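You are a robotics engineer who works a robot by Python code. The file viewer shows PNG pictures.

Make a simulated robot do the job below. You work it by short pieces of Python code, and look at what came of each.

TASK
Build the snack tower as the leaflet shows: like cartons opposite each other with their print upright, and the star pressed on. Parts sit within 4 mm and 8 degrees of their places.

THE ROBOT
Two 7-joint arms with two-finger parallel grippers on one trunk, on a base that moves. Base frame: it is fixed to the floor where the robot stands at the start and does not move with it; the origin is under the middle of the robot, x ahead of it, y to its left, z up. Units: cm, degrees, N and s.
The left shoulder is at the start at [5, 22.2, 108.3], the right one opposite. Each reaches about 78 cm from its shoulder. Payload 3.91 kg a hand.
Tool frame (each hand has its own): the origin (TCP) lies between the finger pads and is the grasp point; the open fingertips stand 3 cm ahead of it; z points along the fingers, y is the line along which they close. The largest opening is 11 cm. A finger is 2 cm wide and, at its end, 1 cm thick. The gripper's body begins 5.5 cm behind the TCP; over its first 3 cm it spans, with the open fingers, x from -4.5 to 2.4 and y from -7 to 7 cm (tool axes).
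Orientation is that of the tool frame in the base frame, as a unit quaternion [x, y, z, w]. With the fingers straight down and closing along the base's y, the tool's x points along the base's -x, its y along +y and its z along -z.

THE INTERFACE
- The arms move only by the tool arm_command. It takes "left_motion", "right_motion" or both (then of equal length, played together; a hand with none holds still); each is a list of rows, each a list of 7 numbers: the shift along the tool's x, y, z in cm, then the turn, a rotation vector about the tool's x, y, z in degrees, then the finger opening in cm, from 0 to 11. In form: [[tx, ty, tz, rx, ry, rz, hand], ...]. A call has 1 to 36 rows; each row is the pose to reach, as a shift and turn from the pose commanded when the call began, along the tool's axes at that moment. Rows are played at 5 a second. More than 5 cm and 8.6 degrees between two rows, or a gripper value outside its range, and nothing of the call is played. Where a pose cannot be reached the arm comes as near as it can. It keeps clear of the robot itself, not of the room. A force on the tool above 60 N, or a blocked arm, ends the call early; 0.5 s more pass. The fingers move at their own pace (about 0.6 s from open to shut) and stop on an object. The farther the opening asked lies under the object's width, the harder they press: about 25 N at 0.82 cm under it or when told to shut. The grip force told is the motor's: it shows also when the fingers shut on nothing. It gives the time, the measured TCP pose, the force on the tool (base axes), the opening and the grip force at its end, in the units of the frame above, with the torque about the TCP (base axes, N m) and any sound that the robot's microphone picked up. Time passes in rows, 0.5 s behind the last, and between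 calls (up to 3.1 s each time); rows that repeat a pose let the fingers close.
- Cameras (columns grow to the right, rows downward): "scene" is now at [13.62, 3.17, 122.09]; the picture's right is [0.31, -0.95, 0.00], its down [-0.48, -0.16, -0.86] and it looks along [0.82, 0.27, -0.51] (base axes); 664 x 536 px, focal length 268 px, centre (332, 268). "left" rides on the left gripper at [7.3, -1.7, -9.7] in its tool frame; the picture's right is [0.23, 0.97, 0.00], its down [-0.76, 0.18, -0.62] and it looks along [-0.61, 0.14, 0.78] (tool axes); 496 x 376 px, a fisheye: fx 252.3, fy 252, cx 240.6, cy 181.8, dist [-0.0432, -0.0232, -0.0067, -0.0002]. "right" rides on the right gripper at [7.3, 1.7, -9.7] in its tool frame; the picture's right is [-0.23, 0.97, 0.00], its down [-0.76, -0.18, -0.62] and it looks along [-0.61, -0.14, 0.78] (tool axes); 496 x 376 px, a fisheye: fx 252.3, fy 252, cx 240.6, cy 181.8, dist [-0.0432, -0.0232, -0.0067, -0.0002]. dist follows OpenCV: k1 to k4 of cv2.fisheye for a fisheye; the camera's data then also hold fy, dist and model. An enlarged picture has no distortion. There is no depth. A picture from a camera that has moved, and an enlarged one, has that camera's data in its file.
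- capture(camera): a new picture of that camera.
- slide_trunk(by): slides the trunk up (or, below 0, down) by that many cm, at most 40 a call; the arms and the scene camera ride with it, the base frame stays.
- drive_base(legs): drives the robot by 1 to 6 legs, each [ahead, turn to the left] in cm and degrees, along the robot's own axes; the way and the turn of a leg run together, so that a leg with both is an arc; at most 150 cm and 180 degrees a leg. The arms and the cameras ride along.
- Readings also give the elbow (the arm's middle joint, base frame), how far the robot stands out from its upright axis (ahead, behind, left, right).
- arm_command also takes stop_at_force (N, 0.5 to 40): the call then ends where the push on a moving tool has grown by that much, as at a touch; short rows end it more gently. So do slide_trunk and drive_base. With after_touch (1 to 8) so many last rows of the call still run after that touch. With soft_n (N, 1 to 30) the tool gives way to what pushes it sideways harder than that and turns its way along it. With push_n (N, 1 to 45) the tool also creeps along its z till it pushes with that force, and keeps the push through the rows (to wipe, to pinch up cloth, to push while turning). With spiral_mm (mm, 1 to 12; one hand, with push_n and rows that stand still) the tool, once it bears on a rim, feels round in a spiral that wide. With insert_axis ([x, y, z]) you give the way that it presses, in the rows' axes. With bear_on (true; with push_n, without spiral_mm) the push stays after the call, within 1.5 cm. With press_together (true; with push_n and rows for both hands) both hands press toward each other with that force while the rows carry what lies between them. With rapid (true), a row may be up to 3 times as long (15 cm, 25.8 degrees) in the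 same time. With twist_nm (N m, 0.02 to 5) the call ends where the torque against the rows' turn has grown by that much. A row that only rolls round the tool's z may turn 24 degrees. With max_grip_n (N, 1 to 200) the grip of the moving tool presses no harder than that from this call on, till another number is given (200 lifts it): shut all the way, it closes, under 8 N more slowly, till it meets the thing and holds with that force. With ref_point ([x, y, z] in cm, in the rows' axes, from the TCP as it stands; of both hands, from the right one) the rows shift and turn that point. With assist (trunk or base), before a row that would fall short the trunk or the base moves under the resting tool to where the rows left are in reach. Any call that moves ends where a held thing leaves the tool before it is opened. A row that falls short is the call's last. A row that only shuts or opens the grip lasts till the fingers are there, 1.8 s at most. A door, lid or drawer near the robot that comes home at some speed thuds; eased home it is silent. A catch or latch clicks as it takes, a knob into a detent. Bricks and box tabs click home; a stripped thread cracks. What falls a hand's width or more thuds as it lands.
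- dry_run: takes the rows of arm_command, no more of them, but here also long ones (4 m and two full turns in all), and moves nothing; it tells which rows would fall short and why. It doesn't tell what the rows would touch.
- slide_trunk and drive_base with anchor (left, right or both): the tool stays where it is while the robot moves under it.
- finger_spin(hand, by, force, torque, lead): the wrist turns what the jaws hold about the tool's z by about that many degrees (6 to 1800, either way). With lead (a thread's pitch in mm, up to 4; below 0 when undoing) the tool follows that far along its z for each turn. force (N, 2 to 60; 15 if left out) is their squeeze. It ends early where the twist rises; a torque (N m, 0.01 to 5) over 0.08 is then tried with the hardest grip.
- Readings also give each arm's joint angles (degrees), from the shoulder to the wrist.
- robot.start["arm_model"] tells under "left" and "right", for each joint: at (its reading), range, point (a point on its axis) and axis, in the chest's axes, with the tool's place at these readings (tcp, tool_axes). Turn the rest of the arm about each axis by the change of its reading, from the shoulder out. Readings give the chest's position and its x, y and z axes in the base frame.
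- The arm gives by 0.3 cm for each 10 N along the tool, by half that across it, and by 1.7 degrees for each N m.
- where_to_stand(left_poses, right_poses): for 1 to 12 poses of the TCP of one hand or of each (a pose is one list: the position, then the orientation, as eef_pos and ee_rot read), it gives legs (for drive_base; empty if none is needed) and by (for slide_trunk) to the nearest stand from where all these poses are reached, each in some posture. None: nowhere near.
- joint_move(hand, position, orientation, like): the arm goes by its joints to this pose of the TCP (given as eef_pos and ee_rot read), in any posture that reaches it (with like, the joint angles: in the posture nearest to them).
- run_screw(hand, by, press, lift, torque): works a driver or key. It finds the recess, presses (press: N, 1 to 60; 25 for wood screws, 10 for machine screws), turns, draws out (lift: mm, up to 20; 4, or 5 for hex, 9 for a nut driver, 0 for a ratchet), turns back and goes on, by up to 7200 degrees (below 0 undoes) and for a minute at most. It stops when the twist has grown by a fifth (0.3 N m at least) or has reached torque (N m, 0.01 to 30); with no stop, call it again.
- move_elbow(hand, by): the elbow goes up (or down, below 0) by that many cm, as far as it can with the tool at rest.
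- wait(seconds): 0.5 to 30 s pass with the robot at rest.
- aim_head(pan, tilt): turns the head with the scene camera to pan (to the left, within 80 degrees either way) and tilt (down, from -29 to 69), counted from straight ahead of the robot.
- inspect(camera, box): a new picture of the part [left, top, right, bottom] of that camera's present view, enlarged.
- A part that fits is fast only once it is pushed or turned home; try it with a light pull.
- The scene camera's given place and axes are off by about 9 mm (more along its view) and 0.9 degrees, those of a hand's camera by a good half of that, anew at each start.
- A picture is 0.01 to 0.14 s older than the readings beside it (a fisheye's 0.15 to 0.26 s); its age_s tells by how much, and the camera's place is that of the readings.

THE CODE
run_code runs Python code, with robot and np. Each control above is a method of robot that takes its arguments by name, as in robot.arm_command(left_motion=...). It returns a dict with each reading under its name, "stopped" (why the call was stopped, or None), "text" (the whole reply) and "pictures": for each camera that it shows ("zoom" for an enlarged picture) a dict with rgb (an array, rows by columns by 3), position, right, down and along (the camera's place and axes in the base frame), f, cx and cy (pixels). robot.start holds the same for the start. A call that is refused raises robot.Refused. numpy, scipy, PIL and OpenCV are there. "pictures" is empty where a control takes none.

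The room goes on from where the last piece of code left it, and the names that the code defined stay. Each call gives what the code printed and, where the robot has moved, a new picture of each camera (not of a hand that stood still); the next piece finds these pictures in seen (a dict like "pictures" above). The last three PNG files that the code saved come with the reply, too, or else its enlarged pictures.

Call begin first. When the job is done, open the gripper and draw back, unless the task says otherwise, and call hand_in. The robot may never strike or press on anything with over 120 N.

Request:
begin()

```text
The code runs in /workdir/runs/start0.
time: 0.0
left_eef_pos: [35.19, 19.71, 108.56]
left_ee_rot: [-0.001, 1.0, -0.001, 0.0]
left_ft_force: [0.1, -0.6, 0.0]
left_wrist_torque: [0.02, 0.0, 0.02]
left_width: 11.02
left_gripper_force: 0.0
left_joint angles: [114.5, 50.5, -80.4, 112.4, 116.6, -109.3, 68.0]
left_elbow: [23.61, 44.3, 117.1]
right_eef_pos: [38.39, -12.76, 112.73]
right_ee_rot: [0.0, 1.0, 0.001, 0.001]
right_ft_force: [0.0, 0.3, -0.3]
right_wrist_torque: [0.02, 0.03, 0.0]
right_width: 10.99
right_gripper_force: 0.0
right_joint angles: [112.2, 32.7, -72.9, 96.9, -65.7, 115.2, -107.2]
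right_elbow: [28.81, -36.38, 118.52]
trunk travel left (down, up): [-32.5, 15.7]
robot x, y, heading: [-0.28, -0.05, -0.1]
stands out: [42.8, 29.3, 50.3, 43.5]
chest position: [-0.06, 0.02, 108.32]
chest axes: [[1.0, 0.0, 0.0], [0.0, 1.0, 0.0], [0.0, 0.0, 1.0]]
head pan, tilt: [18.2, 30.5]
at 0 s; pictures: scene, right, left
```

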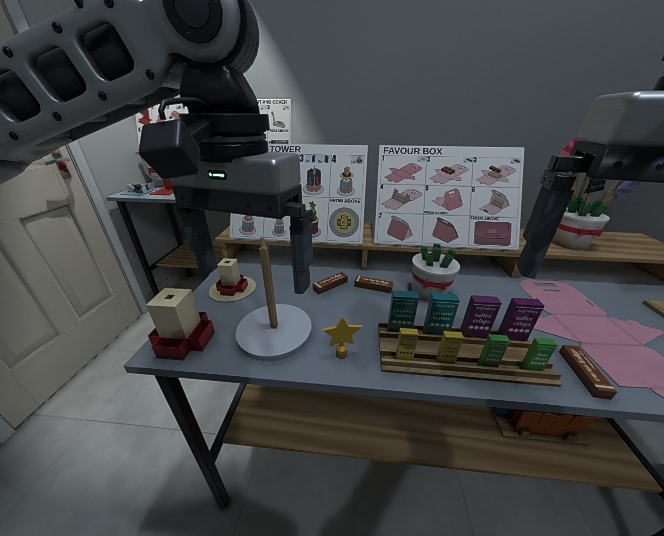

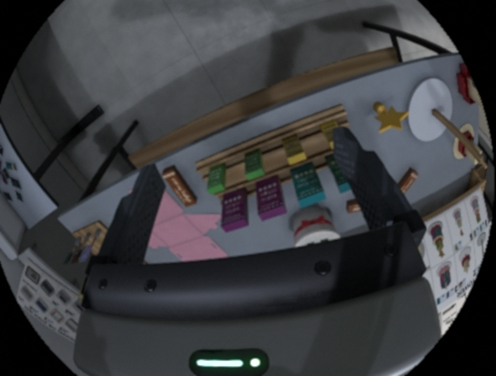

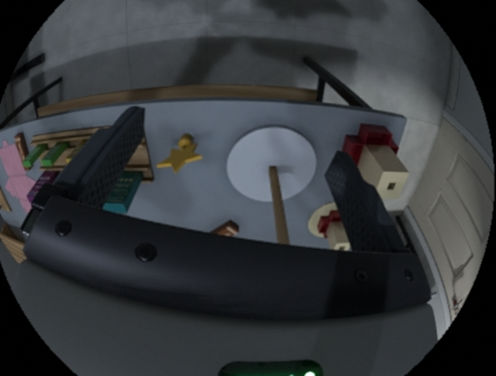

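```python
print(robot.start.keys())
print(robot.start["arm_model"])
for k,v in robot.start["pictures"].items():
    print(k,{a:b for a,b in v.items() if a!='rgb'})
print([m for m in dir(robot) if not m.startswith('_')])
r=robot.inspect(camera="scene",box=[130,220,400,400])
r=robot.inspect(camera="scene",box=[370,260,590,410])
r=robot.inspect(camera="scene",box=[220,130,380,260])
print(r['text'])
```

```text
dict_keys(['stopped', 'text', 'time', 'left_eef_pos', 'left_ee_rot', 'left_ft_force', 'left_wrist_torque', 'left_width', 'left_gripper_force', 'left_joint angles', 'left_elbow', 'right_eef_pos', 'right_ee_rot', 'right_ft_force', 'right_wrist_torque', 'right_width', 'right_gripper_force', 'right_joint angles', 'right_elbow', 'trunk travel left (down, up)', 'robot x, y, heading', 'stands out', 'chest position', 'chest axes', 'head pan, tilt', 'pictures', 'arm_model'])
{'left': {'at': [114.51, 50.45, -80.4, 112.42, 116.59, -109.32, 67.98], 'range': [[-66.0, 170.0], [-23.0, 147.0], [-147.0, 147.0], [2.0, 144.0], [-164.0, 164.0], [-115.0, 115.0], [-172.0, 172.0]], 'point': [[5.0, 15.78, 0.0], [5.0, 22.22, 0.0], [10.17, 29.11, 2.36], [23.49, 43.92, 8.79], [28.3, 36.8, 12.69], [35.25, 19.68, 19.17], [35.25, 19.68, 13.67]], 'axis': [[0.0, -1.0, 0.0], [-0.4148, 0.0, 0.9099], [-0.5794, -0.7711, -0.2641], [0.526, -0.1062, -0.8438], [-0.3547, 0.8744, -0.3311], [-0.9267, -0.3758, 0.0001], [0.0, 0.0003, 1.0]], 'slides': [False, False, False, False, False, False, False], 'tcp': [35.25, 19.67, 0.17], 'tool_axes': [[-1.0, -0.0009, 0.0], [-0.0009, 1.0, -0.0003], [0.0, -0.0003, -1.0]]}, 'right': {'at': [112.21, 32.68, -72.87, 96.91, -65.7, 115.16, -107.24], 'range': [[-66.0, 170.0], [-23.0, 147.0], [-147.0, 147.0], [2.0, 144.0], [-164.0, 164.0], [-115.0, 115.0], [-172.0, 172.0]], 'point':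 [[5.0, -15.78, 0.0], [5.0, -22.22, 0.0], [11.96, -27.05, 2.84], [28.92, -36.69, 10.41], [33.04, -29.61, 15.08], [38.33, -12.7, 23.42], [38.33, -12.69, 17.92]], 'axis': [[0.0, -1.0, 0.0], [0.3781, 0.0, -0.9258], [0.7792, -0.54, 0.3182], [-0.5085, -0.2479, 0.8246], [0.27, 0.8635, 0.4261], [-0.9545, 0.2983, 0.0001], [0.0002, 0.001, -1.0]], 'slides': [False, False, False, False, False, False, False], 'tcp': [38.33, -12.68, 4.42], 'tool_axes': [[-1.0, 0.002, -0.0002], [0.002, 1.0, 0.001], [0.0002, 0.001, -1.0]]}}
scene {'position': array([ 13.62,   3.17, 122.09]), 'right': array([ 0.3125, -0.9499,  0.    ]), 'down': array([-0.4822, -0.1586, -0.8616]), 'along': array([ 0.8184,  0.2692, -0.5076]), 'f': 267.5, 'cx': 332.0, 'cy': 268.0, 'age_s': 0.07}
right {'position': array([ 31.09, -10.96, 122.42]), 'right': array([2.301e-01, 9.732e-01, 6.000e-04]), 'down': array([ 0.7607, -0.1803,  0.6235]), 'along': array([ 0.6069, -0.1431, -0.7818]), 'f': 252.3, 'cx': 240.6, 'cy': 181.8, 'fy': 252.0, 'dist': array([-0.0432, -0.0232, -0.0067, -0.0002]), 'model': 'fisheye', 'age_s': 0.217}
left {'position': array([ 27.98,  17.92, 118.03]), 'right': array([-0.2274,  0.9738, -0.0012]), 'down': array([0.7612, 0.1786, 0.6235]), 'along': array([ 0.6073,  0.1409, -0.7819]), 'f': 252.3, 'cx': 240.6, 'cy': 181.8, 'fy': 252.0, 'dist': array([-0.0432, -0.0232, -0.0067, -0.0002]), 'model': 'fisheye', 'age_s': 0.183}
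['Refused', 'start']
4.12 times; it has an f, cx and cy of its own
at 0 s; pictures: 002_zoom.png, 003_zoom.png, 004_zoom.png
```

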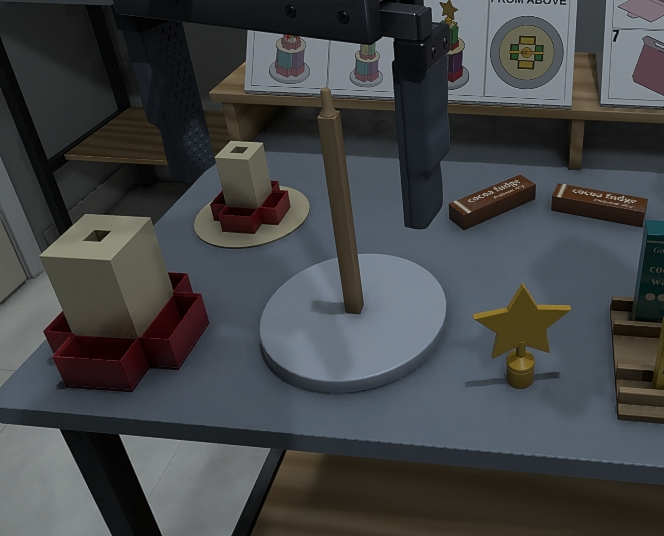

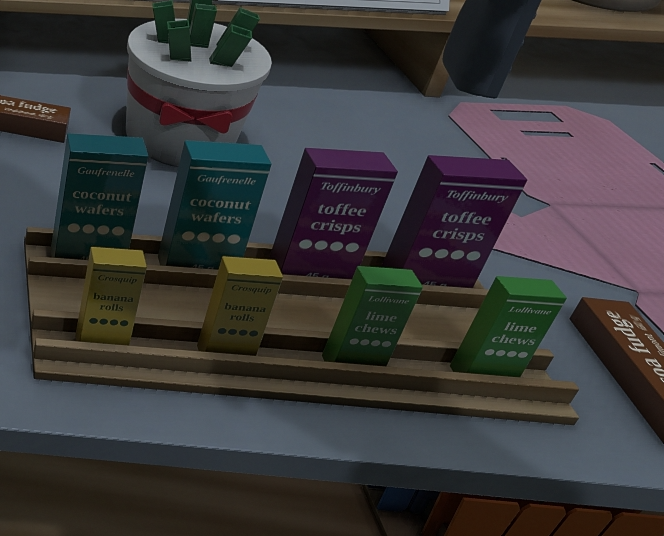

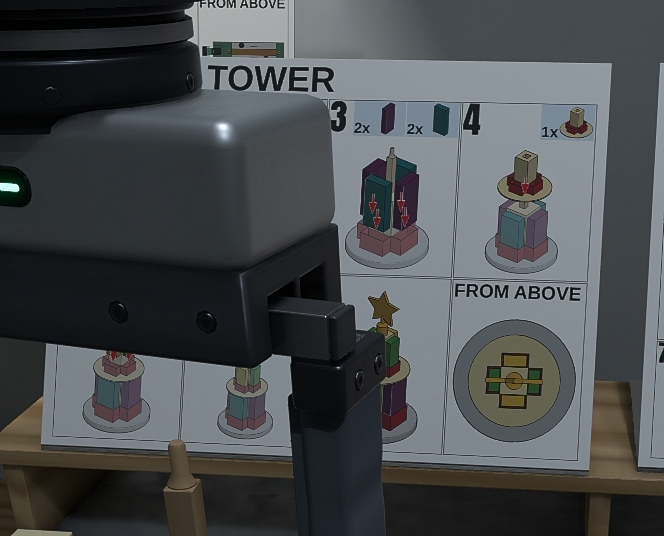

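```python
import numpy as np, cv2, json
from scipy.spatial.transform import Rotation as Rot, Slerp
from PIL import Image, ImageDraw
np.set_printoptions(precision=2,suppress=True,linewidth=160)
S={'r':robot.start}
CMD={}   # commanded poses
GRIP={'left':11.0,'right':11.0}
def upd(r):
    if 'left_eef_pos' in r: S['r']=r
    return r
def pose(h):
    r=S['r']; return np.array(r[h+'_eef_pos'],float), Rot.from_quat(r[h+'_ee_rot'])
def brief(r=None,hands=('left','right')):
    r=r or S['r']
    print('t',r.get('time'),'stopped:',r.get('stopped'))
    for h in hands:
        R=Rot.from_quat(r[h+'_ee_rot']).as_matrix()
        print(' ',h,np.array(r[h+'_eef_pos']),'z',R[:,2].round(3),'y',R[:,1].round(3),'F',r[h+'_ft_force'],'T',r[h+'_wrist_torque'],'w',r[h+'_width'],'g',r[h+'_gripper_force'])
        print('     q',r[h+'_joint angles'],'elb',r[h+'_elbow'])
def mkrows(p0,R0,way,step=4.0,astep=7.5):
    # way: list of (p,R,grip)
    rows=[];pp,RR=p0,R0
    for (p,R,g) in way:
        p=np.array(p,float)
        d=np.linalg.norm(p-pp); a=np.degrees((RR.inv()*R).magnitude())
        n=max(1,int(np.ceil(max(d/step,a/astep))))
        dv=(RR.inv()*R).as_rotvec()
        for i in range(1,n+1):
            pi=pp+(p-pp)*i/n; Ri=RR*Rot.from_rotvec(dv*i/n)
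            rows.append([*map(float,R0.inv().apply(pi-p0)),*map(float,np.degrees((R0.inv()*Ri).as_rotvec())),float(g)])
        pp,RR=p,R
    return rows
def go(h,p=None,R=None,g=None,step=4.0,astep=7.5,hold=0,show=True,**kw):
    p0,R0=pose(h)
    p=p0 if p is None else np.array(p,float); R=R0 if R is None else R
    g=GRIP[h] if g is None else g
    rows=mkrows(p0,R0,[(p,R,g)],step,astep)
    rows+= [rows[-1]]*hold
    if len(rows)>36: raise ValueError('too many rows %d'%len(rows))
    r=upd(robot.arm_command(**{h+'_motion':rows},**kw)); GRIP[h]=g
    if show: brief(r,(h,))
    return r
def ori(z,y):
    z=np.array(z,float);z/=np.linalg.norm(z);y=np.array(y,float);y-=z*(y@z);y/=np.linalg.norm(y)
    return Rot.from_matrix(np.c_[np.cross(y,z),y,z])
def ray(c,u,v):
    x=(u-c['cx'])/c['f'];y=(v-c['cy'])/c.get('fy',c['f'])
    if c.get('model')=='fisheye':
        td=np.hypot(x,y);k=c['dist'];t=td
        for _ in range(20): t=td/(1+k[0]*t*t+k[1]*t**4+k[2]*t**6+k[3]*t**8)
        d=np.array([x/max(td,1e-9)*np.sin(t),y/max(td,1e-9)*np.sin(t),np.cos(t)])
    else: d=np.array([x,y,1.])
    d=d[0]*np.array(c['right'])+d[1]*np.array(c['down'])+d[2]*np.array(c['along'])
    return np.array(c['position'],float),d/np.linalg.norm(d)
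def onz(c,u,v,z):
    o,d=ray(c,u,v);return o+d*(z-o[2])/d[2]
def proj(c,P):
    P=np.atleast_2d(P)-np.array(c['position'])
    x=P@np.array(c['right']);y=P@np.array(c['down']);z=P@np.array(c['along'])
    if c.get('model')=='fisheye':
        r=np.hypot(x,y);t=np.arctan2(r,z);k=c['dist']
        td=t*(1+k[0]*t*t+k[1]*t**4+k[2]*t**6+k[3]*t**8)
        return np.c_[c['cx']+c['f']*td*x/np.maximum(r,1e-9),c['cy']+c['fy']*td*y/np.maximum(r,1e-9)]
    return np.c_[c['cx']+c['f']*x/z,c['cy']+c.get('fy',c['f'])*y/z]
def tri(obs):
    A=np.zeros((3,3));b=np.zeros(3);rs=[ray(*o) for o in obs]
    for o,d in rs:
        M=np.eye(3)-np.outer(d,d);A+=M;b+=M@o
    P=np.linalg.solve(A,b)
    return P,[float(np.linalg.norm(np.cross(P-o,d)).round(2)) for o,d in rs]
st=robot.start['pictures']
print(tri([(st['scene'],273,325),(st['left'],273,167),(st['right'],434,112)]))
print(tri([(st['scene'],342,331),(st['left'],180,158),(st['right'],391,119)]))
print(tri([(st['scene'],172,296),(st['left'],391,186)]))
print(tri([(st['scene'],125,368),(st['left'],405,116)]))
p,R=pose('left')
r=go('left',[30,42,114],R)
print(r['text'])
r=robot.inspect(camera="scene",box=[220,130,380,260])
```

```text
(array([54.26, 30.68, 78.66]), [0.4, 0.65, 0.6])
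(array([52.36, 13.42, 83.75]), [0.35, 0.4, 0.39])
(array([45.16, 48.03, 89.6 ]), [0.2, 0.2])
(array([35.03, 54.26, 77.25]), [0.02, 0.02])
t 1.6 stopped: None
  left [ 31.08  37.96 113.09] z [-0.   -0.01 -1.  ] y [-0.    1.   -0.01] F [-0.3, 0.4, -0.2] T [-0.02, 0.03, -0.03] w 11.02 g 0.1
     q [168.9, 71.2, -134.2, 105.0, 119.7, -115.5, 31.4] elb [8.45, 49.96, 118.84]
time: 1.6
left_eef_pos: [31.08, 37.96, 113.09]
left_ee_rot: [0.0, 1.0, -0.003, -0.001]
left_ft_force: [-0.3, 0.4, -0.2]
left_wrist_torque: [-0.02, 0.03, -0.03]
left_width: 11.02
left_gripper_force: 0.1
left_joint angles: [168.9, 71.2, -134.2, 105.0, 119.7, -115.5, 31.4]
left_elbow: [8.45, 49.96, 118.84]
left hand out of reach, approached as far as the arm can: row 5 (row 5: joint 1, 6 at its end (1 is at the shoulder); short by 0.4 cm and 0.0 degrees)
right_eef_pos: [38.41, -12.77, 112.73]
right_ee_rot: [0.0, 1.0, 0.001, 0.001]
right_ft_force: [-0.3, -1.3, 0.6]
right_wrist_torque: [0.02, 0.04, 0.0]
right_width: 10.99
right_gripper_force: 0.0
right_joint angles: [112.3, 32.6, -72.8, 96.8, -65.6, 115.3, -107.3]
right_elbow: [28.81, -36.38, 118.52]
left joints allow a turn about the tool's z of: [200.0, -140.0]
trunk travel left (down, up): [-32.5, 15.7]
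robot x, y, heading: [-0.28, -0.05, -0.1]
stands out: [42.9, 29.3, 56.7, 43.5]
chest position: [0.14, 0.08, 108.25]
chest axes: [[1.0, 0.0, -0.0002], [0.0, 1.0, 0.0001], [0.0002, -0.0001, 1.0]]
head pan, tilt: [18.2, 30.5]
at 2 s; pictures: scene, left, 006_zoom.png
```

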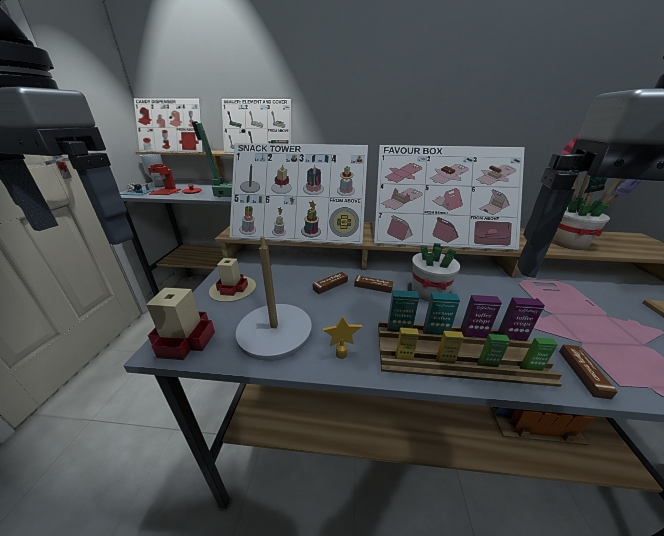

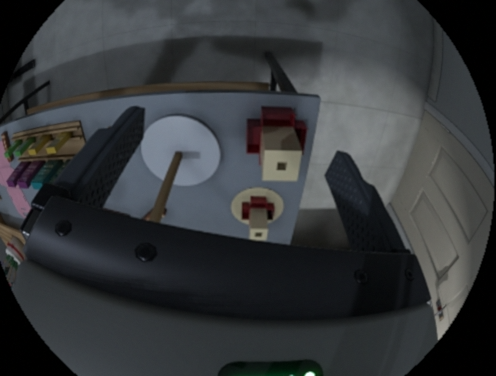

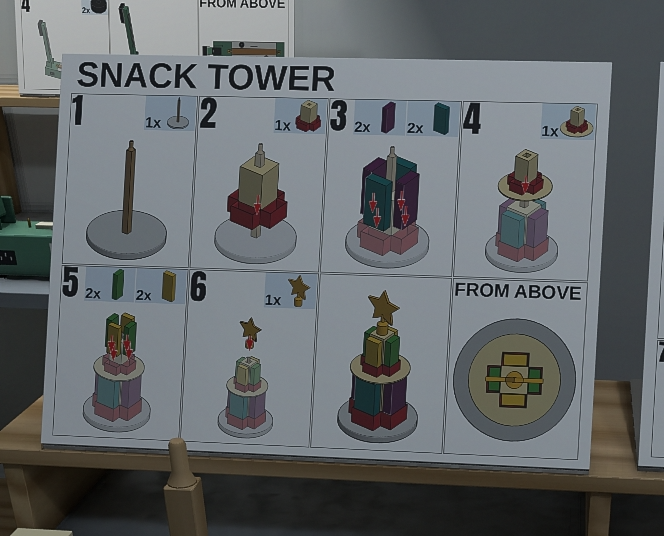

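```python
for b in ([232,150,305,197],[295,150,368,197],[228,193,301,243],[295,193,366,245]):
    pass
r=robot.inspect(camera="scene",box=[295,150,368,200])
r=robot.inspect(camera="scene",box=[228,193,301,243])
r=robot.inspect(camera="scene",box=[295,193,366,245])
```

```text
at 2 s; pictures: 008_zoom.png, 009_zoom.png, 010_zoom.png
```

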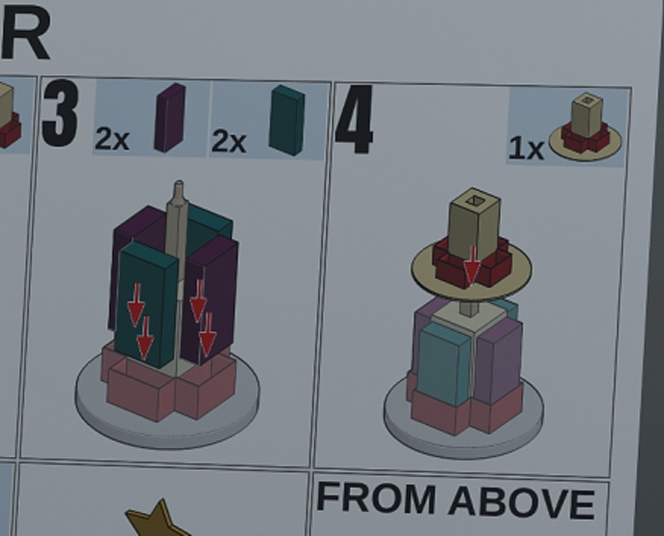

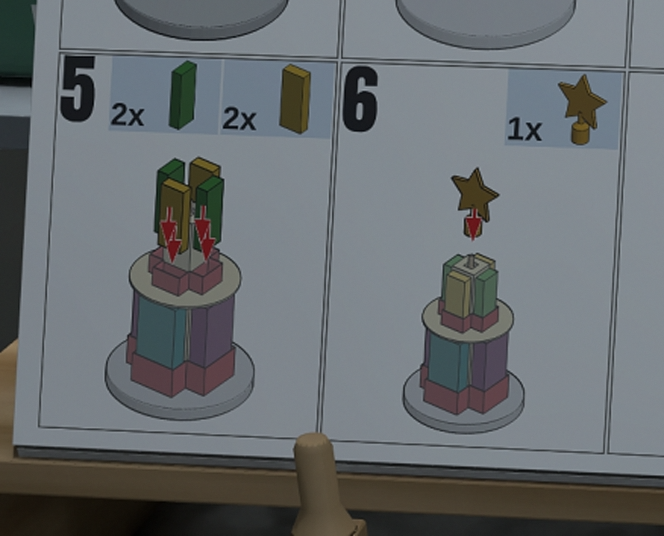

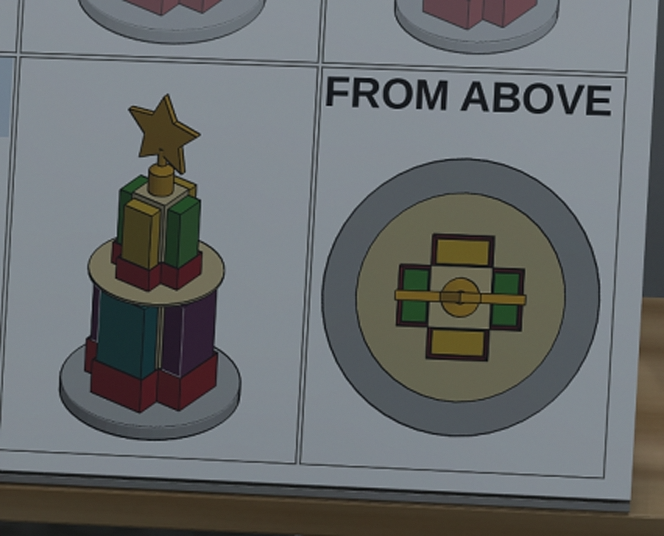

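```python
PICS={}
def zoom(name,cam,box):
    r=robot.inspect(camera=cam,box=[float(b) for b in box])
    c=dict(r['pictures']['zoom']); c['cam']=cam
    if cam!='scene':
        c['hp'],c['hR']=pose(cam)
    else:
        c['head']=S['r']['head pan, tilt']; c['chest']=S['r']['chest position']
    PICS[name]=c
    return c
c=zoom('s_t1','scene',[130,275,240,365])
print({a:b for a,b in c.items() if a!='rgb'},c['rgb'].shape)
c=zoom('s_post','scene',[195,230,355,360])
c=zoom('s_t2','scene',[185,245,285,325])
```

```text
{'position': array([ 13.63,   3.16, 121.99]), 'right': array([ 0.31, -0.95, -0.  ]), 'down': array([-0.48, -0.16, -0.86]), 'along': array([ 0.82,  0.27, -0.51]), 'f': 1593.1, 'cx': 1207.5, 'cy': -41.7, 'age_s': 0.082, 'cam': 'scene', 'head': [18.2, 30.5], 'chest': [0.14, 0.08, 108.25]} (536, 664, 3)
at 2 s; pictures: 011_zoom.png, 012_zoom.png, 013_zoom.png
```

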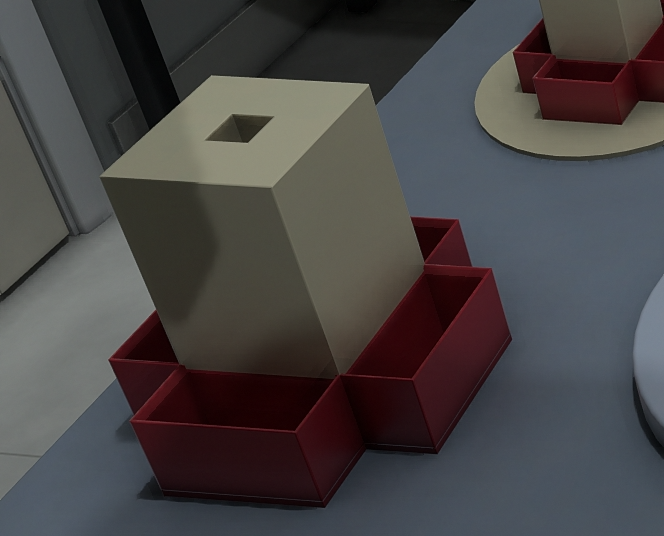

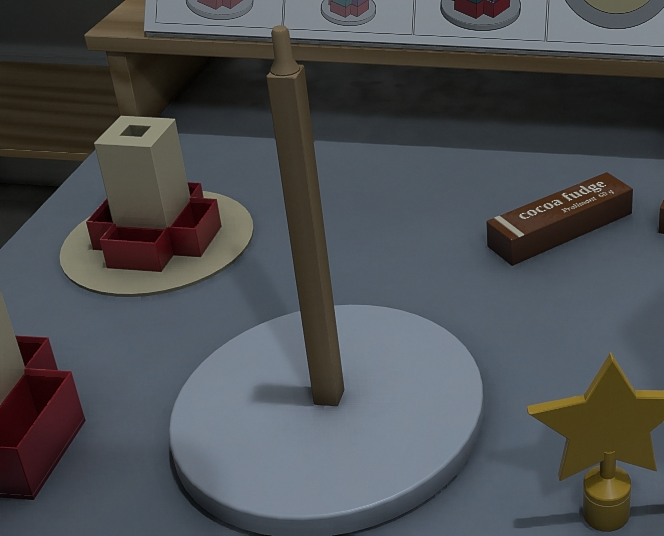

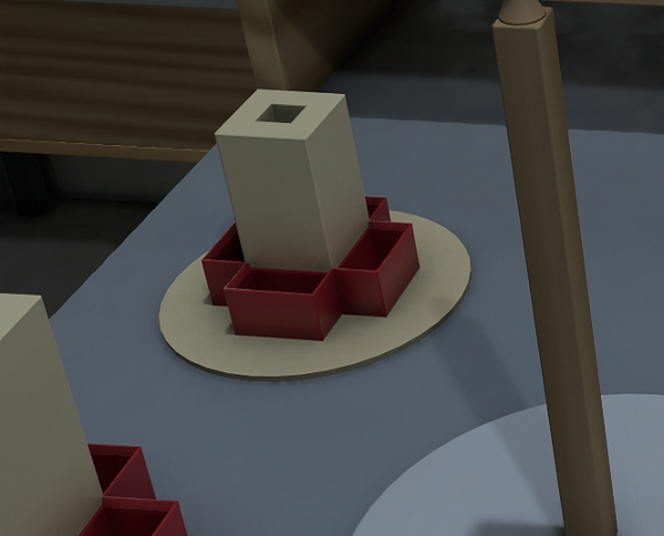

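```python
c=PICS['s_post']
P=[onz(c,*p,78.6) for p in [(313,403),(338,406),(344,391)]];print(np.array(P))
P=[onz(c,*p,100) for p in [(267,75),(295,79),(305,66)]];print(np.array(P))
c=PICS['s_t1']
P=[onz(c,*p,77) for p in [(163,497),(325,507),(364,450),(438,454),(512,339)]];print(np.array(P))
P=[onz(c,*p,89) for p in [(101,177),(272,187),(368,84),(212,76)]];print(np.array(P))
c=PICS['s_t2']
P=[onz(c,*p,85) for p in [(215,135),(305,139),(344,93),(258,89)]];print(np.array(P))
c=zoom('l0_t1','left',[235,100,325,190])
print({a:b for a,b in c.items() if a!='rgb'},c['rgb'].shape)
c=zoom('l0_post','left',[115,110,235,230])
c=zoom('l0_t2','left',[222,180,296,246])
```

```text
[[53.22 31.22 78.6 ]
 [53.44 29.77 78.6 ]
 [54.64 30.03 78.6 ]]
[[ 51.74  29.89 100.  ]
 [ 51.78  28.48 100.  ]
 [ 53.09  28.73 100.  ]]
[[39.   50.38 77.  ]
 [40.43 44.6  77.  ]
 [42.95 45.23 77.  ]
 [43.64 42.53 77.  ]
 [49.37 43.9  77.  ]]
[[41.84 50.99 89.  ]
 [43.19 45.2  89.  ]
 [48.92 46.57 89.  ]
 [47.56 52.32 89.  ]]
[[64.89 53.54 85.  ]
 [65.79 49.76 85.  ]
 [69.72 50.64 85.  ]
 [68.86 54.44 85.  ]]
{'position': array([ 23.97,  36.41, 122.69]), 'right': array([-0.23,  0.97, -0.  ]), 'down': array([0.76, 0.18, 0.62]), 'along': array([ 0.61,  0.14, -0.78]), 'f': 1275.2, 'cx': 29.6, 'cy': 452.2, 'age_s': 0.162, 'cam': 'left', 'hp': array([ 31.08,  37.96, 113.09]), 'hR': Rotation.from_matrix(array([[-1.  , -0.  , -0.  ],
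                            [ 0.  ,  1.  , -0.01],
                            [ 0.  , -0.01, -1.  ]]))} (496, 496, 3)
at 2 s; pictures: 014_zoom.png, 015_zoom.png, 016_zoom.png
```

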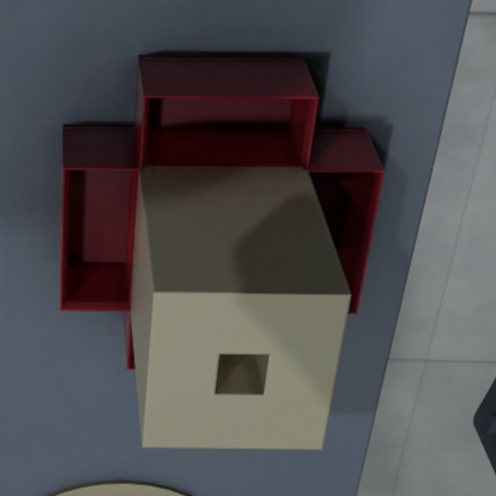

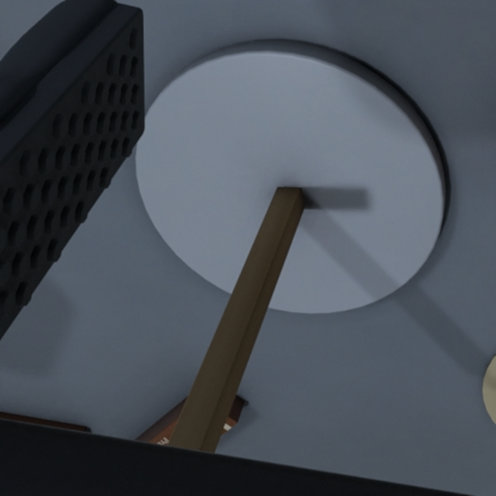

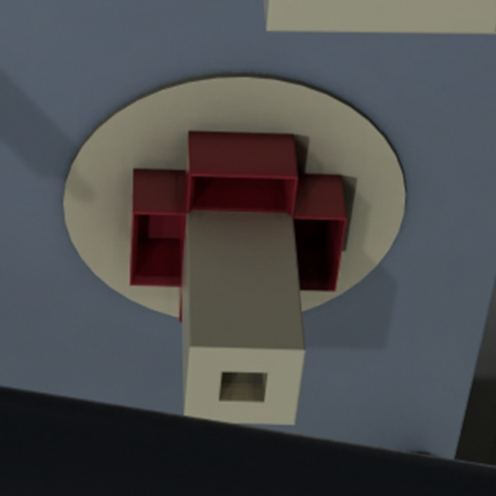

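```python
import time
from scipy.optimize import least_squares
AM=robot.start['arm_model']
def fk(h,q,chestp=None,chestR=None):
    m=AM[h]; R=np.eye(3);t=np.zeros(3);pts=[]
    for i in range(7):
        a=np.array(m['axis'][i]);a=a/np.linalg.norm(a);p=np.array(m['point'][i])
        pts.append(R@p+t)
        Ri=cv2.Rodrigues(a*np.radians(q[i]-m['at'][i]))[0]
        t=R@(p-Ri@p)+t;R=R@Ri
    tcp=R@np.array(m['tcp'])+t;Rt=R@np.array(m['tool_axes']).T
    if chestp is None: chestp=np.array(S['r']['chest position']);chestR=np.array(S['r']['chest axes']).T
    return chestR@tcp+chestp,chestR@Rt,np.array(pts)@chestR.T+chestp
for h in('left','right'):
    p,R,pts=fk(h,S['r'][h+'_joint angles']);print(p,S['r'][h+'_eef_pos']);print(R);print(pts)
def chest(x,y,head,z): return np.array([x,y,z],float),Rot.from_euler('z',head,degrees=True).as_matrix()
def ik(h,p,R,q0,ch=None,w=0.002,margin=3):
    lo,hi=np.array(AM[h]['range']).T;lo=lo+margin;hi=hi-margin
    ch=ch or (None,None);Rm=R.as_matrix()
    def f(q):
        pp,RR,_=fk(h,q,*ch)
        return np.r_[pp-p,20*cv2.Rodrigues(Rm.T@RR)[0].ravel(),w*(q-q0)]
    s=least_squares(f,np.clip(q0,lo+.01,hi-.01),bounds=(lo,hi),max_nfev=60,x_scale=30)
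    return s.x,np.linalg.norm(s.fun[:6])
def ikall(h,p,R,ch=None,n=12,seed=0):
    rng=np.random.default_rng(seed);lo,hi=np.array(AM[h]['range']).T;out=[]
    for i in range(n):
        q,e=ik(h,np.array(p,float),R,rng.uniform(lo,hi)*0.7+0.3*(lo+hi)/2,ch,w=0.0005)
        if e<0.1: out.append(q)
    return out
t=time.time()
for q in ikall('left',[45,48,100],ori([0.7,0.16,-0.7],[0.22,-0.97,0])): print(q,fk('left',q)[2][3])
print(time.time()-t)
r=robot.aim_head(pan=-20,tilt=15);upd(r);print(r['text'])
```

```text
[ 31.34  38.15 113.03] [31.08, 37.96, 113.09]
[[-1. -0. -0.]
 [-0.  1. -0.]
 [ 0. -0. -1.]]
[[  5.14  15.86 108.25]
 [  5.14  22.3  108.25]
 [  5.69  30.76 111.07]
 [  8.62  50.02 118.72]
 [ 16.27  47.4  123.59]
 [ 31.37  38.24 132.03]
 [ 31.36  38.22 126.53]]
[ 38.44 -12.59 112.76] [38.41, -12.77, 112.73]
[[-1.  0. -0.]
 [ 0.  1.  0.]
 [ 0.  0. -1.]]
[[  5.14 -15.7  108.25]
 [  5.14 -22.14 108.25]
 [ 12.1  -26.96 111.1 ]
 [ 29.06 -36.58 118.7 ]
 [ 33.18 -29.5  123.38]
 [ 38.45 -12.6  131.76]
 [ 38.45 -12.6  126.26]]
[  86.     95.75  -76.39  113.88 -111.19   60.01   36.39] [  4.12  52.11 108.79]
[  33.71   27.73   31.29  113.9  -156.84  111.89   -9.53] [20.91 37.07 87.68]
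[  18.21   51.38   22.97  113.92   46.07  -96.24 -166.51] [12.5  46.04 91.76]
[ -12.39   77.83   31.31  113.9  -116.92   71.93   30.58] [  5.68  51.62 102.75]
[   9.7    62.66   21.79  113.9  -125.93   86.6    21.5 ] [ 9.16 49.08 95.74]
[ -25.74   81.14   41.65  113.9  -114.98   68.14   32.54] [  5.07  51.92 104.65]
[  21.92  108.    -24.37  113.89 -104.78   44.01   42.95] [  3.69  50.86 116.74]
[  21.75  108.11  -24.28  113.91   75.23  -43.91 -136.95] [  3.69  50.85 116.8 ]
[  44.18   99.38  -39.24  113.91   71.39  -53.86 -140.91] [  3.74  51.87 111.91]
[ 85.58 -13.91  76.02 113.92 134.81  97.12 -78.08] [ 34.45  17.03 106.47]
[  0.08 133.22 -24.1  113.89 -95.8   16.34  52.82] [  6.94  44.55 128.05]
[  65.94   96.67  -58.05  113.88 -110.21   57.75   37.39] [  3.95  52.06 109.94]
1.815436840057373
time: 3.0
left_eef_pos: [31.09, 37.97, 113.11]
left_ee_rot: [0.0, 1.0, 0.001, 0.0]
left_ft_force: [0.2, 0.4, -0.2]
left_wrist_torque: [-0.09, 0.04, 0.0]
left_width: 11.02
left_gripper_force: 0.0
left_joint angles: [168.7, 71.1, -134.0, 105.1, 119.5, -115.5, 31.5]
left_elbow: [8.45, 49.96, 118.84]
right_eef_pos: [38.39, -12.76, 112.73]
right_ee_rot: [0.0, 1.0, 0.001, 0.001]
right_ft_force: [0.3, -0.9, 0.8]
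right_wrist_torque: [0.01, 0.02, 0.01]
right_width: 10.99
right_gripper_force: 0.0
right_joint angles: [112.3, 32.6, -72.8, 96.8, -65.6, 115.3, -107.3]
right_elbow: [28.81, -36.38, 118.52]
trunk travel left (down, up): [-32.5, 15.7]
robot x, y, heading: [-0.28, -0.05, -0.1]
stands out: [42.8, 29.3, 56.7, 43.4]
chest position: [0.12, 0.09, 108.25]
chest axes: [[1.0, 0.0, 0.0], [0.0, 1.0, 0.0], [0.0, 0.0, 1.0]]
head pan, tilt: [-20.1, 14.9]
at 3 s; pictures: scene
```

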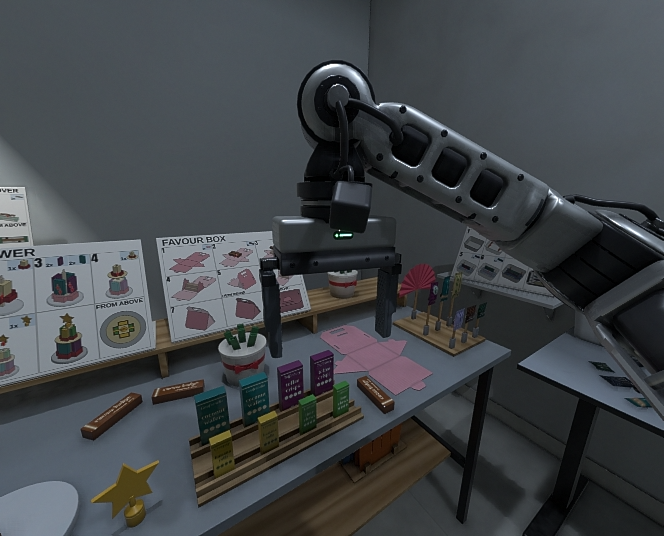

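```python
p,R=pose('right')
cam=np.array(seen['scene']['position']);d=p-cam;ang=np.degrees(np.arctan2(d[1],d[0]));print(ang)
# make tool y along the view direction
Rn=ori([0,0,-1],[d[0],d[1],0])
print(np.degrees((R.inv()*Rn).as_rotvec()))
Rn2=ori([0,0,-1],[-d[0],-d[1],0])
print(np.degrees((R.inv()*Rn2).as_rotvec()))
print(robot.dry_run(right_motion=mkrows(p,R,[(p,Rn2,11)],astep=20))['text'])
r=go('right',p,Rn2,astep=15)
r=upd(robot.aim_head(pan=ang,tilt=5))
c=zoom('s_grip','scene',[190,130,480,400])
```

```text
-20.48927293841209
[  0.19  -0.03 110.49]
[  0.03   0.17 -69.51]
right hand would fall short: row 4 (row 4: joint 6, 7 at its end (1 is at the shoulder); short by 0.1 cm and 4.0 degrees; another posture of the arm reaches the last pose; with assist the robot looks for a place from which the rows are in reach)
t 4.5 stopped: None
  right [ 38.02 -12.6  112.8 ] z [ 0.  0. -1.] y [-0.91  0.41  0.  ] F [-0.1, 0.0, -0.3] T [0.02, -0.04, 0.02] w 10.99 g 0.0
     q [112.4, 32.7, -73.1, 97.2, -65.4, 114.9, -172.9] elb [29.13, -36.83, 118.61]
at 6 s; pictures: scene, right, 022_zoom.png
```

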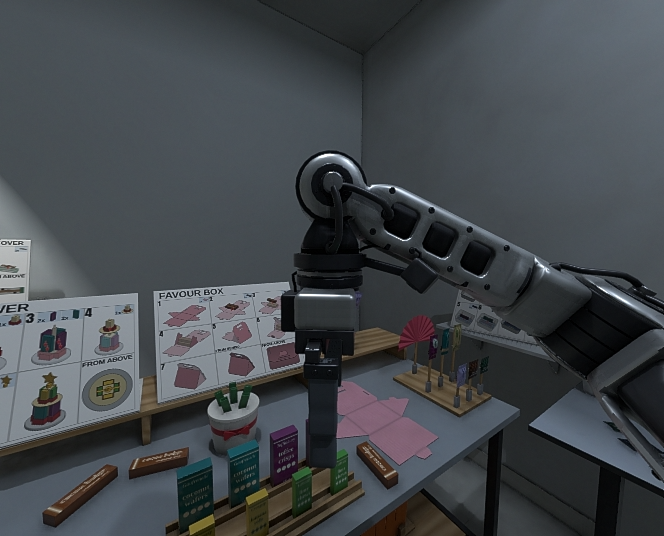

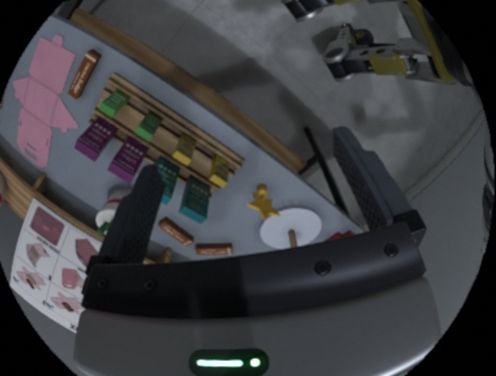

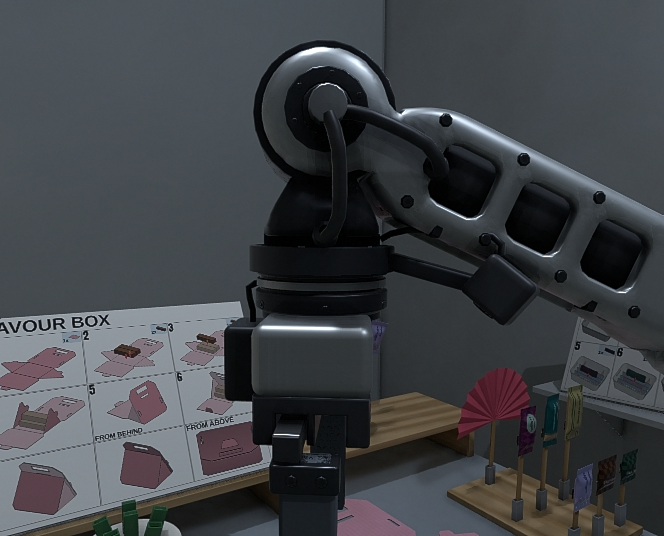

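```python
p,R=pose('right')
r=go('right',[40,-14,110],ori([0,0,-1],[0,1,0]),astep=15)
r=upd(robot.aim_head(pan=-8,tilt=42))
c=zoom('s_rack','scene',[180,150,440,330])
c=zoom('r0_rack','right',[185,100,365,250])
```

```text
Traceback (most recent call last):
  File "code8", line 3, in <module>
    r=go('right',[40,-14,110],ori([0,0,-1],[0,1,0]),astep=15)
  File "code2", line 41, in go
    r=upd(robot.arm_command(**{h+'_motion':rows},**kw)); GRIP[h]=g
          ~~~~~~~~~~~~~~~~~^^^^^^^^^^^^^^^^^^^^^^^^^^^
Refused: row 1 steps farther than a row can; nothing moved
at 6 s; pictures: scene
```

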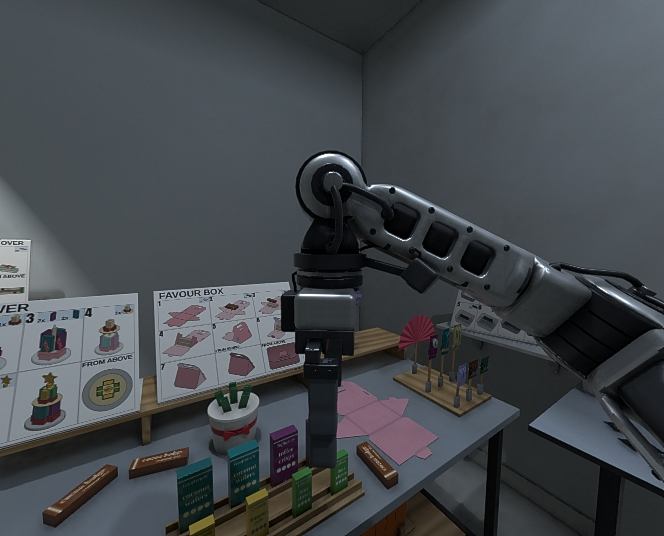

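```python
r=go('right',[40,-14,110],ori([0,0,-1],[0,1,0]))
r=upd(robot.aim_head(pan=-8,tilt=42))
c=zoom('s_rack','scene',[180,150,440,330])
c=zoom('r0_rack','right',[185,100,365,250])
```

```text
t 7.8 stopped: None
  right [ 40.05 -13.89 109.93] z [-0. -0. -1.] y [ 0.  1. -0.] F [-0.1, -0.5, -0.2] T [0.0, -0.02, 0.02] w 10.99 g 0.0
     q [124.5, 36.2, -95.6, 97.7, -60.1, 101.0, -116.7] elb [26.0, -38.25, 122.27]
at 9 s; pictures: scene, right, 028_zoom.png, 029_zoom.png
```

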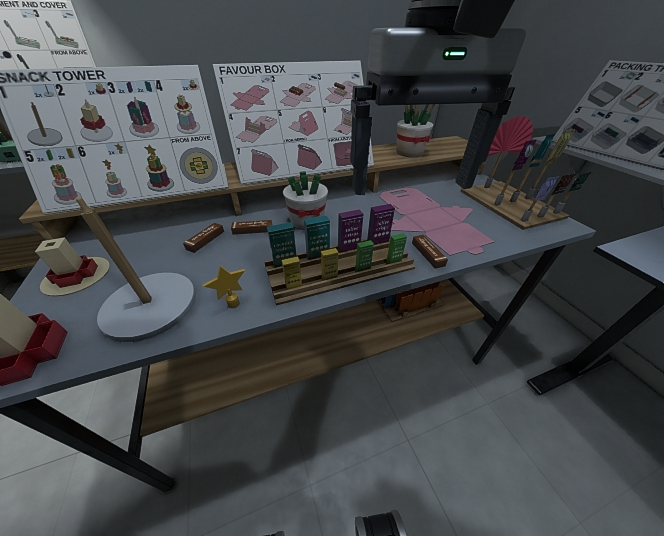

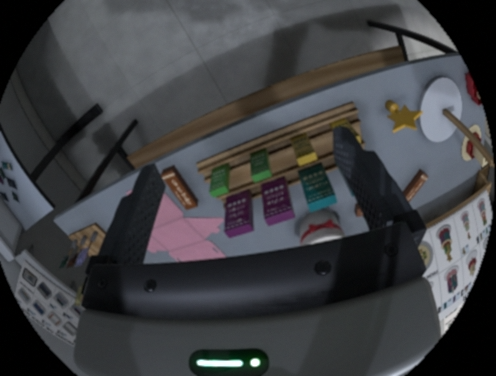

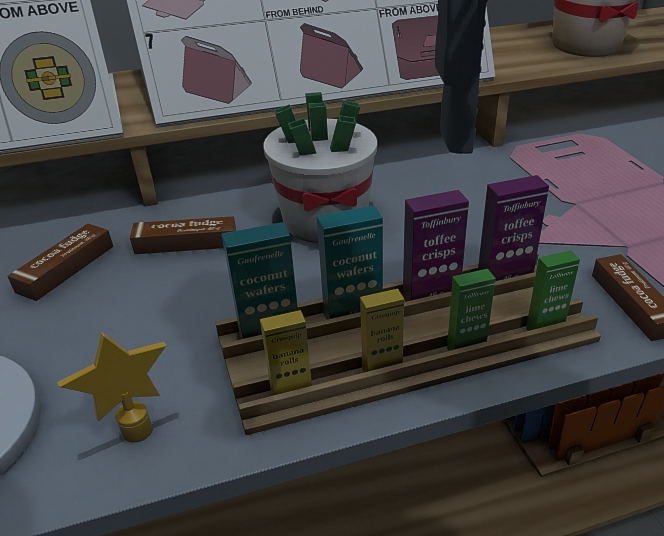

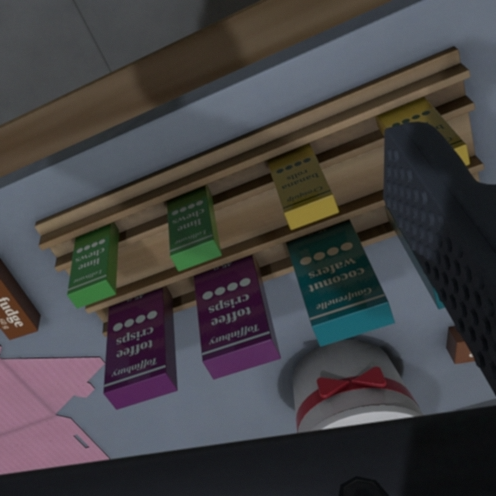

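```python
s=PICS['s_rack'];h=PICS['r0_rack']
pairs={'teal2 FL':((323,226),(390,303)),'teal2 FR':((384,217),(311,323)),'teal2 BL':((317,216),(395,323)),
'pur1 FL':((411,209),(274,338)),'pur1 FR':((468,200),(203,358)),'pur2 FL':((492,194),(173,371)),'pur2 FR':((548,185),(105,391)),
'yel2 FL':((366,306),(332,195)),'yel2 FR':((404,299),(285,210)),'gr1 FL':((458,286),(215,237)),'gr1 FR':((495,279),(170,252)),'gr2 FL':((544,266),(111,275)),'gr2 FR':((579,260),(68,289))}
TH=np.radians(13);U=np.array([np.cos(TH),np.sin(TH),0]);V=np.array([-np.sin(TH),np.cos(TH),0]);Z=np.array([0,0,1.])
for k,(a,b) in pairs.items():
    P,e=tri([(s,*a),(h,*b)]);print(k,P,e,'uv',round(P@U,1),round(P@V,1))
for p in [(0,408),(300,317),(594,232)]:
    P=onz(seen['scene'],*p,77);print(P,P@U,P@V)
r=upd(robot.aim_head(pan=0,tilt=69))
```

```text
teal2 FL [62.8  -2.5  88.93] [0.18, 0.18] uv 60.6 -16.6
teal2 FR [63.4  -7.75 88.99] [0.2, 0.2] uv 60.0 -21.8
teal2 BL [65.01 -2.08 88.63] [0.23, 0.23] uv 62.9 -16.7
pur1 FL [ 64.41 -10.3   88.91] [0.14, 0.14] uv 60.4 -24.5
pur1 FR [ 65.22 -15.51  88.93] [0.19, 0.19] uv 60.1 -29.8
pur2 FL [ 66.22 -17.93  88.78] [0.22, 0.22] uv 60.5 -32.4
pur2 FR [ 67.43 -23.52  88.59] [0.28, 0.28] uv 60.4 -38.1
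yel2 FL [55.66 -5.24 85.67] [0.18, 0.18] uv 53.1 -17.6
yel2 FR [56.02 -8.34 85.79] [0.23, 0.23] uv 52.7 -20.7
gr1 FL [ 57.29 -13.1   85.6 ] [0.2, 0.2] uv 52.9 -25.7
gr1 FR [ 57.83 -16.36  85.6 ] [0.23, 0.23] uv 52.7 -28.9
gr2 FL [ 58.66 -20.8   85.9 ] [0.25, 0.25] uv 52.5 -33.5
gr2 FR [ 59.47 -24.26  85.6 ] [0.25, 0.25] uv 52.5 -37.0
[36.15 46.68 77.  ] 45.72429032061072 37.3495246087117
[47.14  0.48 77.  ] 46.042707402747816 -10.13942899934972
[ 65.72 -83.73  77.  ] 45.19832420084518 -96.36381014462836
at 11 s; pictures: scene
```

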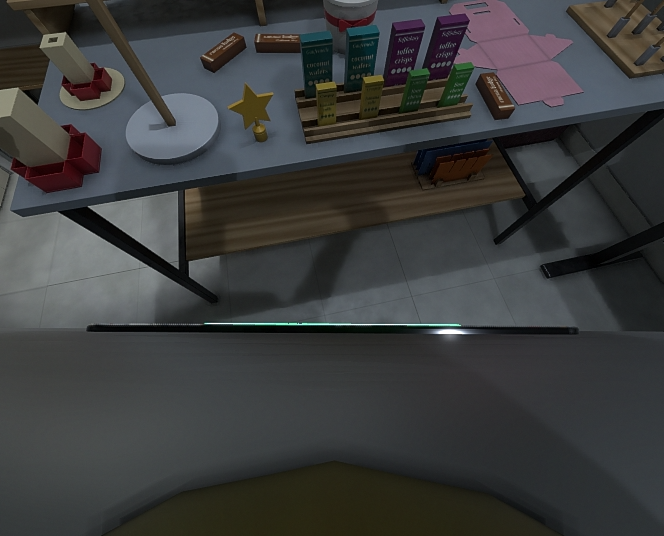

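```python
r=upd(robot.aim_head(pan=10,tilt=40))
r=upd(robot.drive_base(legs=[[0,13],[10,0]],stop_at_force=5))
print(r['text'])
```

```text
time: 16.6
left_eef_pos: [31.5, 46.22, 112.98]
left_ee_rot: [-0.112, 0.994, 0.0, 0.0]
left_ft_force: [0.2, 0.8, 0.4]
left_wrist_torque: [-0.01, -0.01, -0.01]
left_width: 11.02
left_gripper_force: 0.0
left_joint angles: [168.7, 71.4, -134.1, 105.3, 119.4, -115.5, 31.6]
left_elbow: [6.91, 52.66, 118.82]
right_eef_pos: [51.86, -2.49, 109.93]
right_ee_rot: [-0.112, 0.994, -0.002, -0.002]
right_ft_force: [-0.3, -0.2, -0.4]
right_wrist_torque: [-0.01, -0.03, 0.0]
right_width: 10.99
right_gripper_force: 0.0
right_joint angles: [124.4, 36.2, -95.5, 97.7, -60.1, 101.1, -117.0]
right_elbow: [43.34, -29.21, 122.27]
trunk travel left (down, up): [-32.5, 15.7]
robot x, y, heading: [9.71, 1.94, 12.7]
stands out: [44.8, 29.3, 56.7, 44.5]
chest position: [9.61, 2.16, 108.3]
chest axes: [[0.975, 0.222, 0.0003], [-0.222, 0.975, 0.0], [-0.0003, -0.0001, 1.0]]
head pan, tilt: [10.0, 39.9]
at 17 s; pictures: scene, right, left
```

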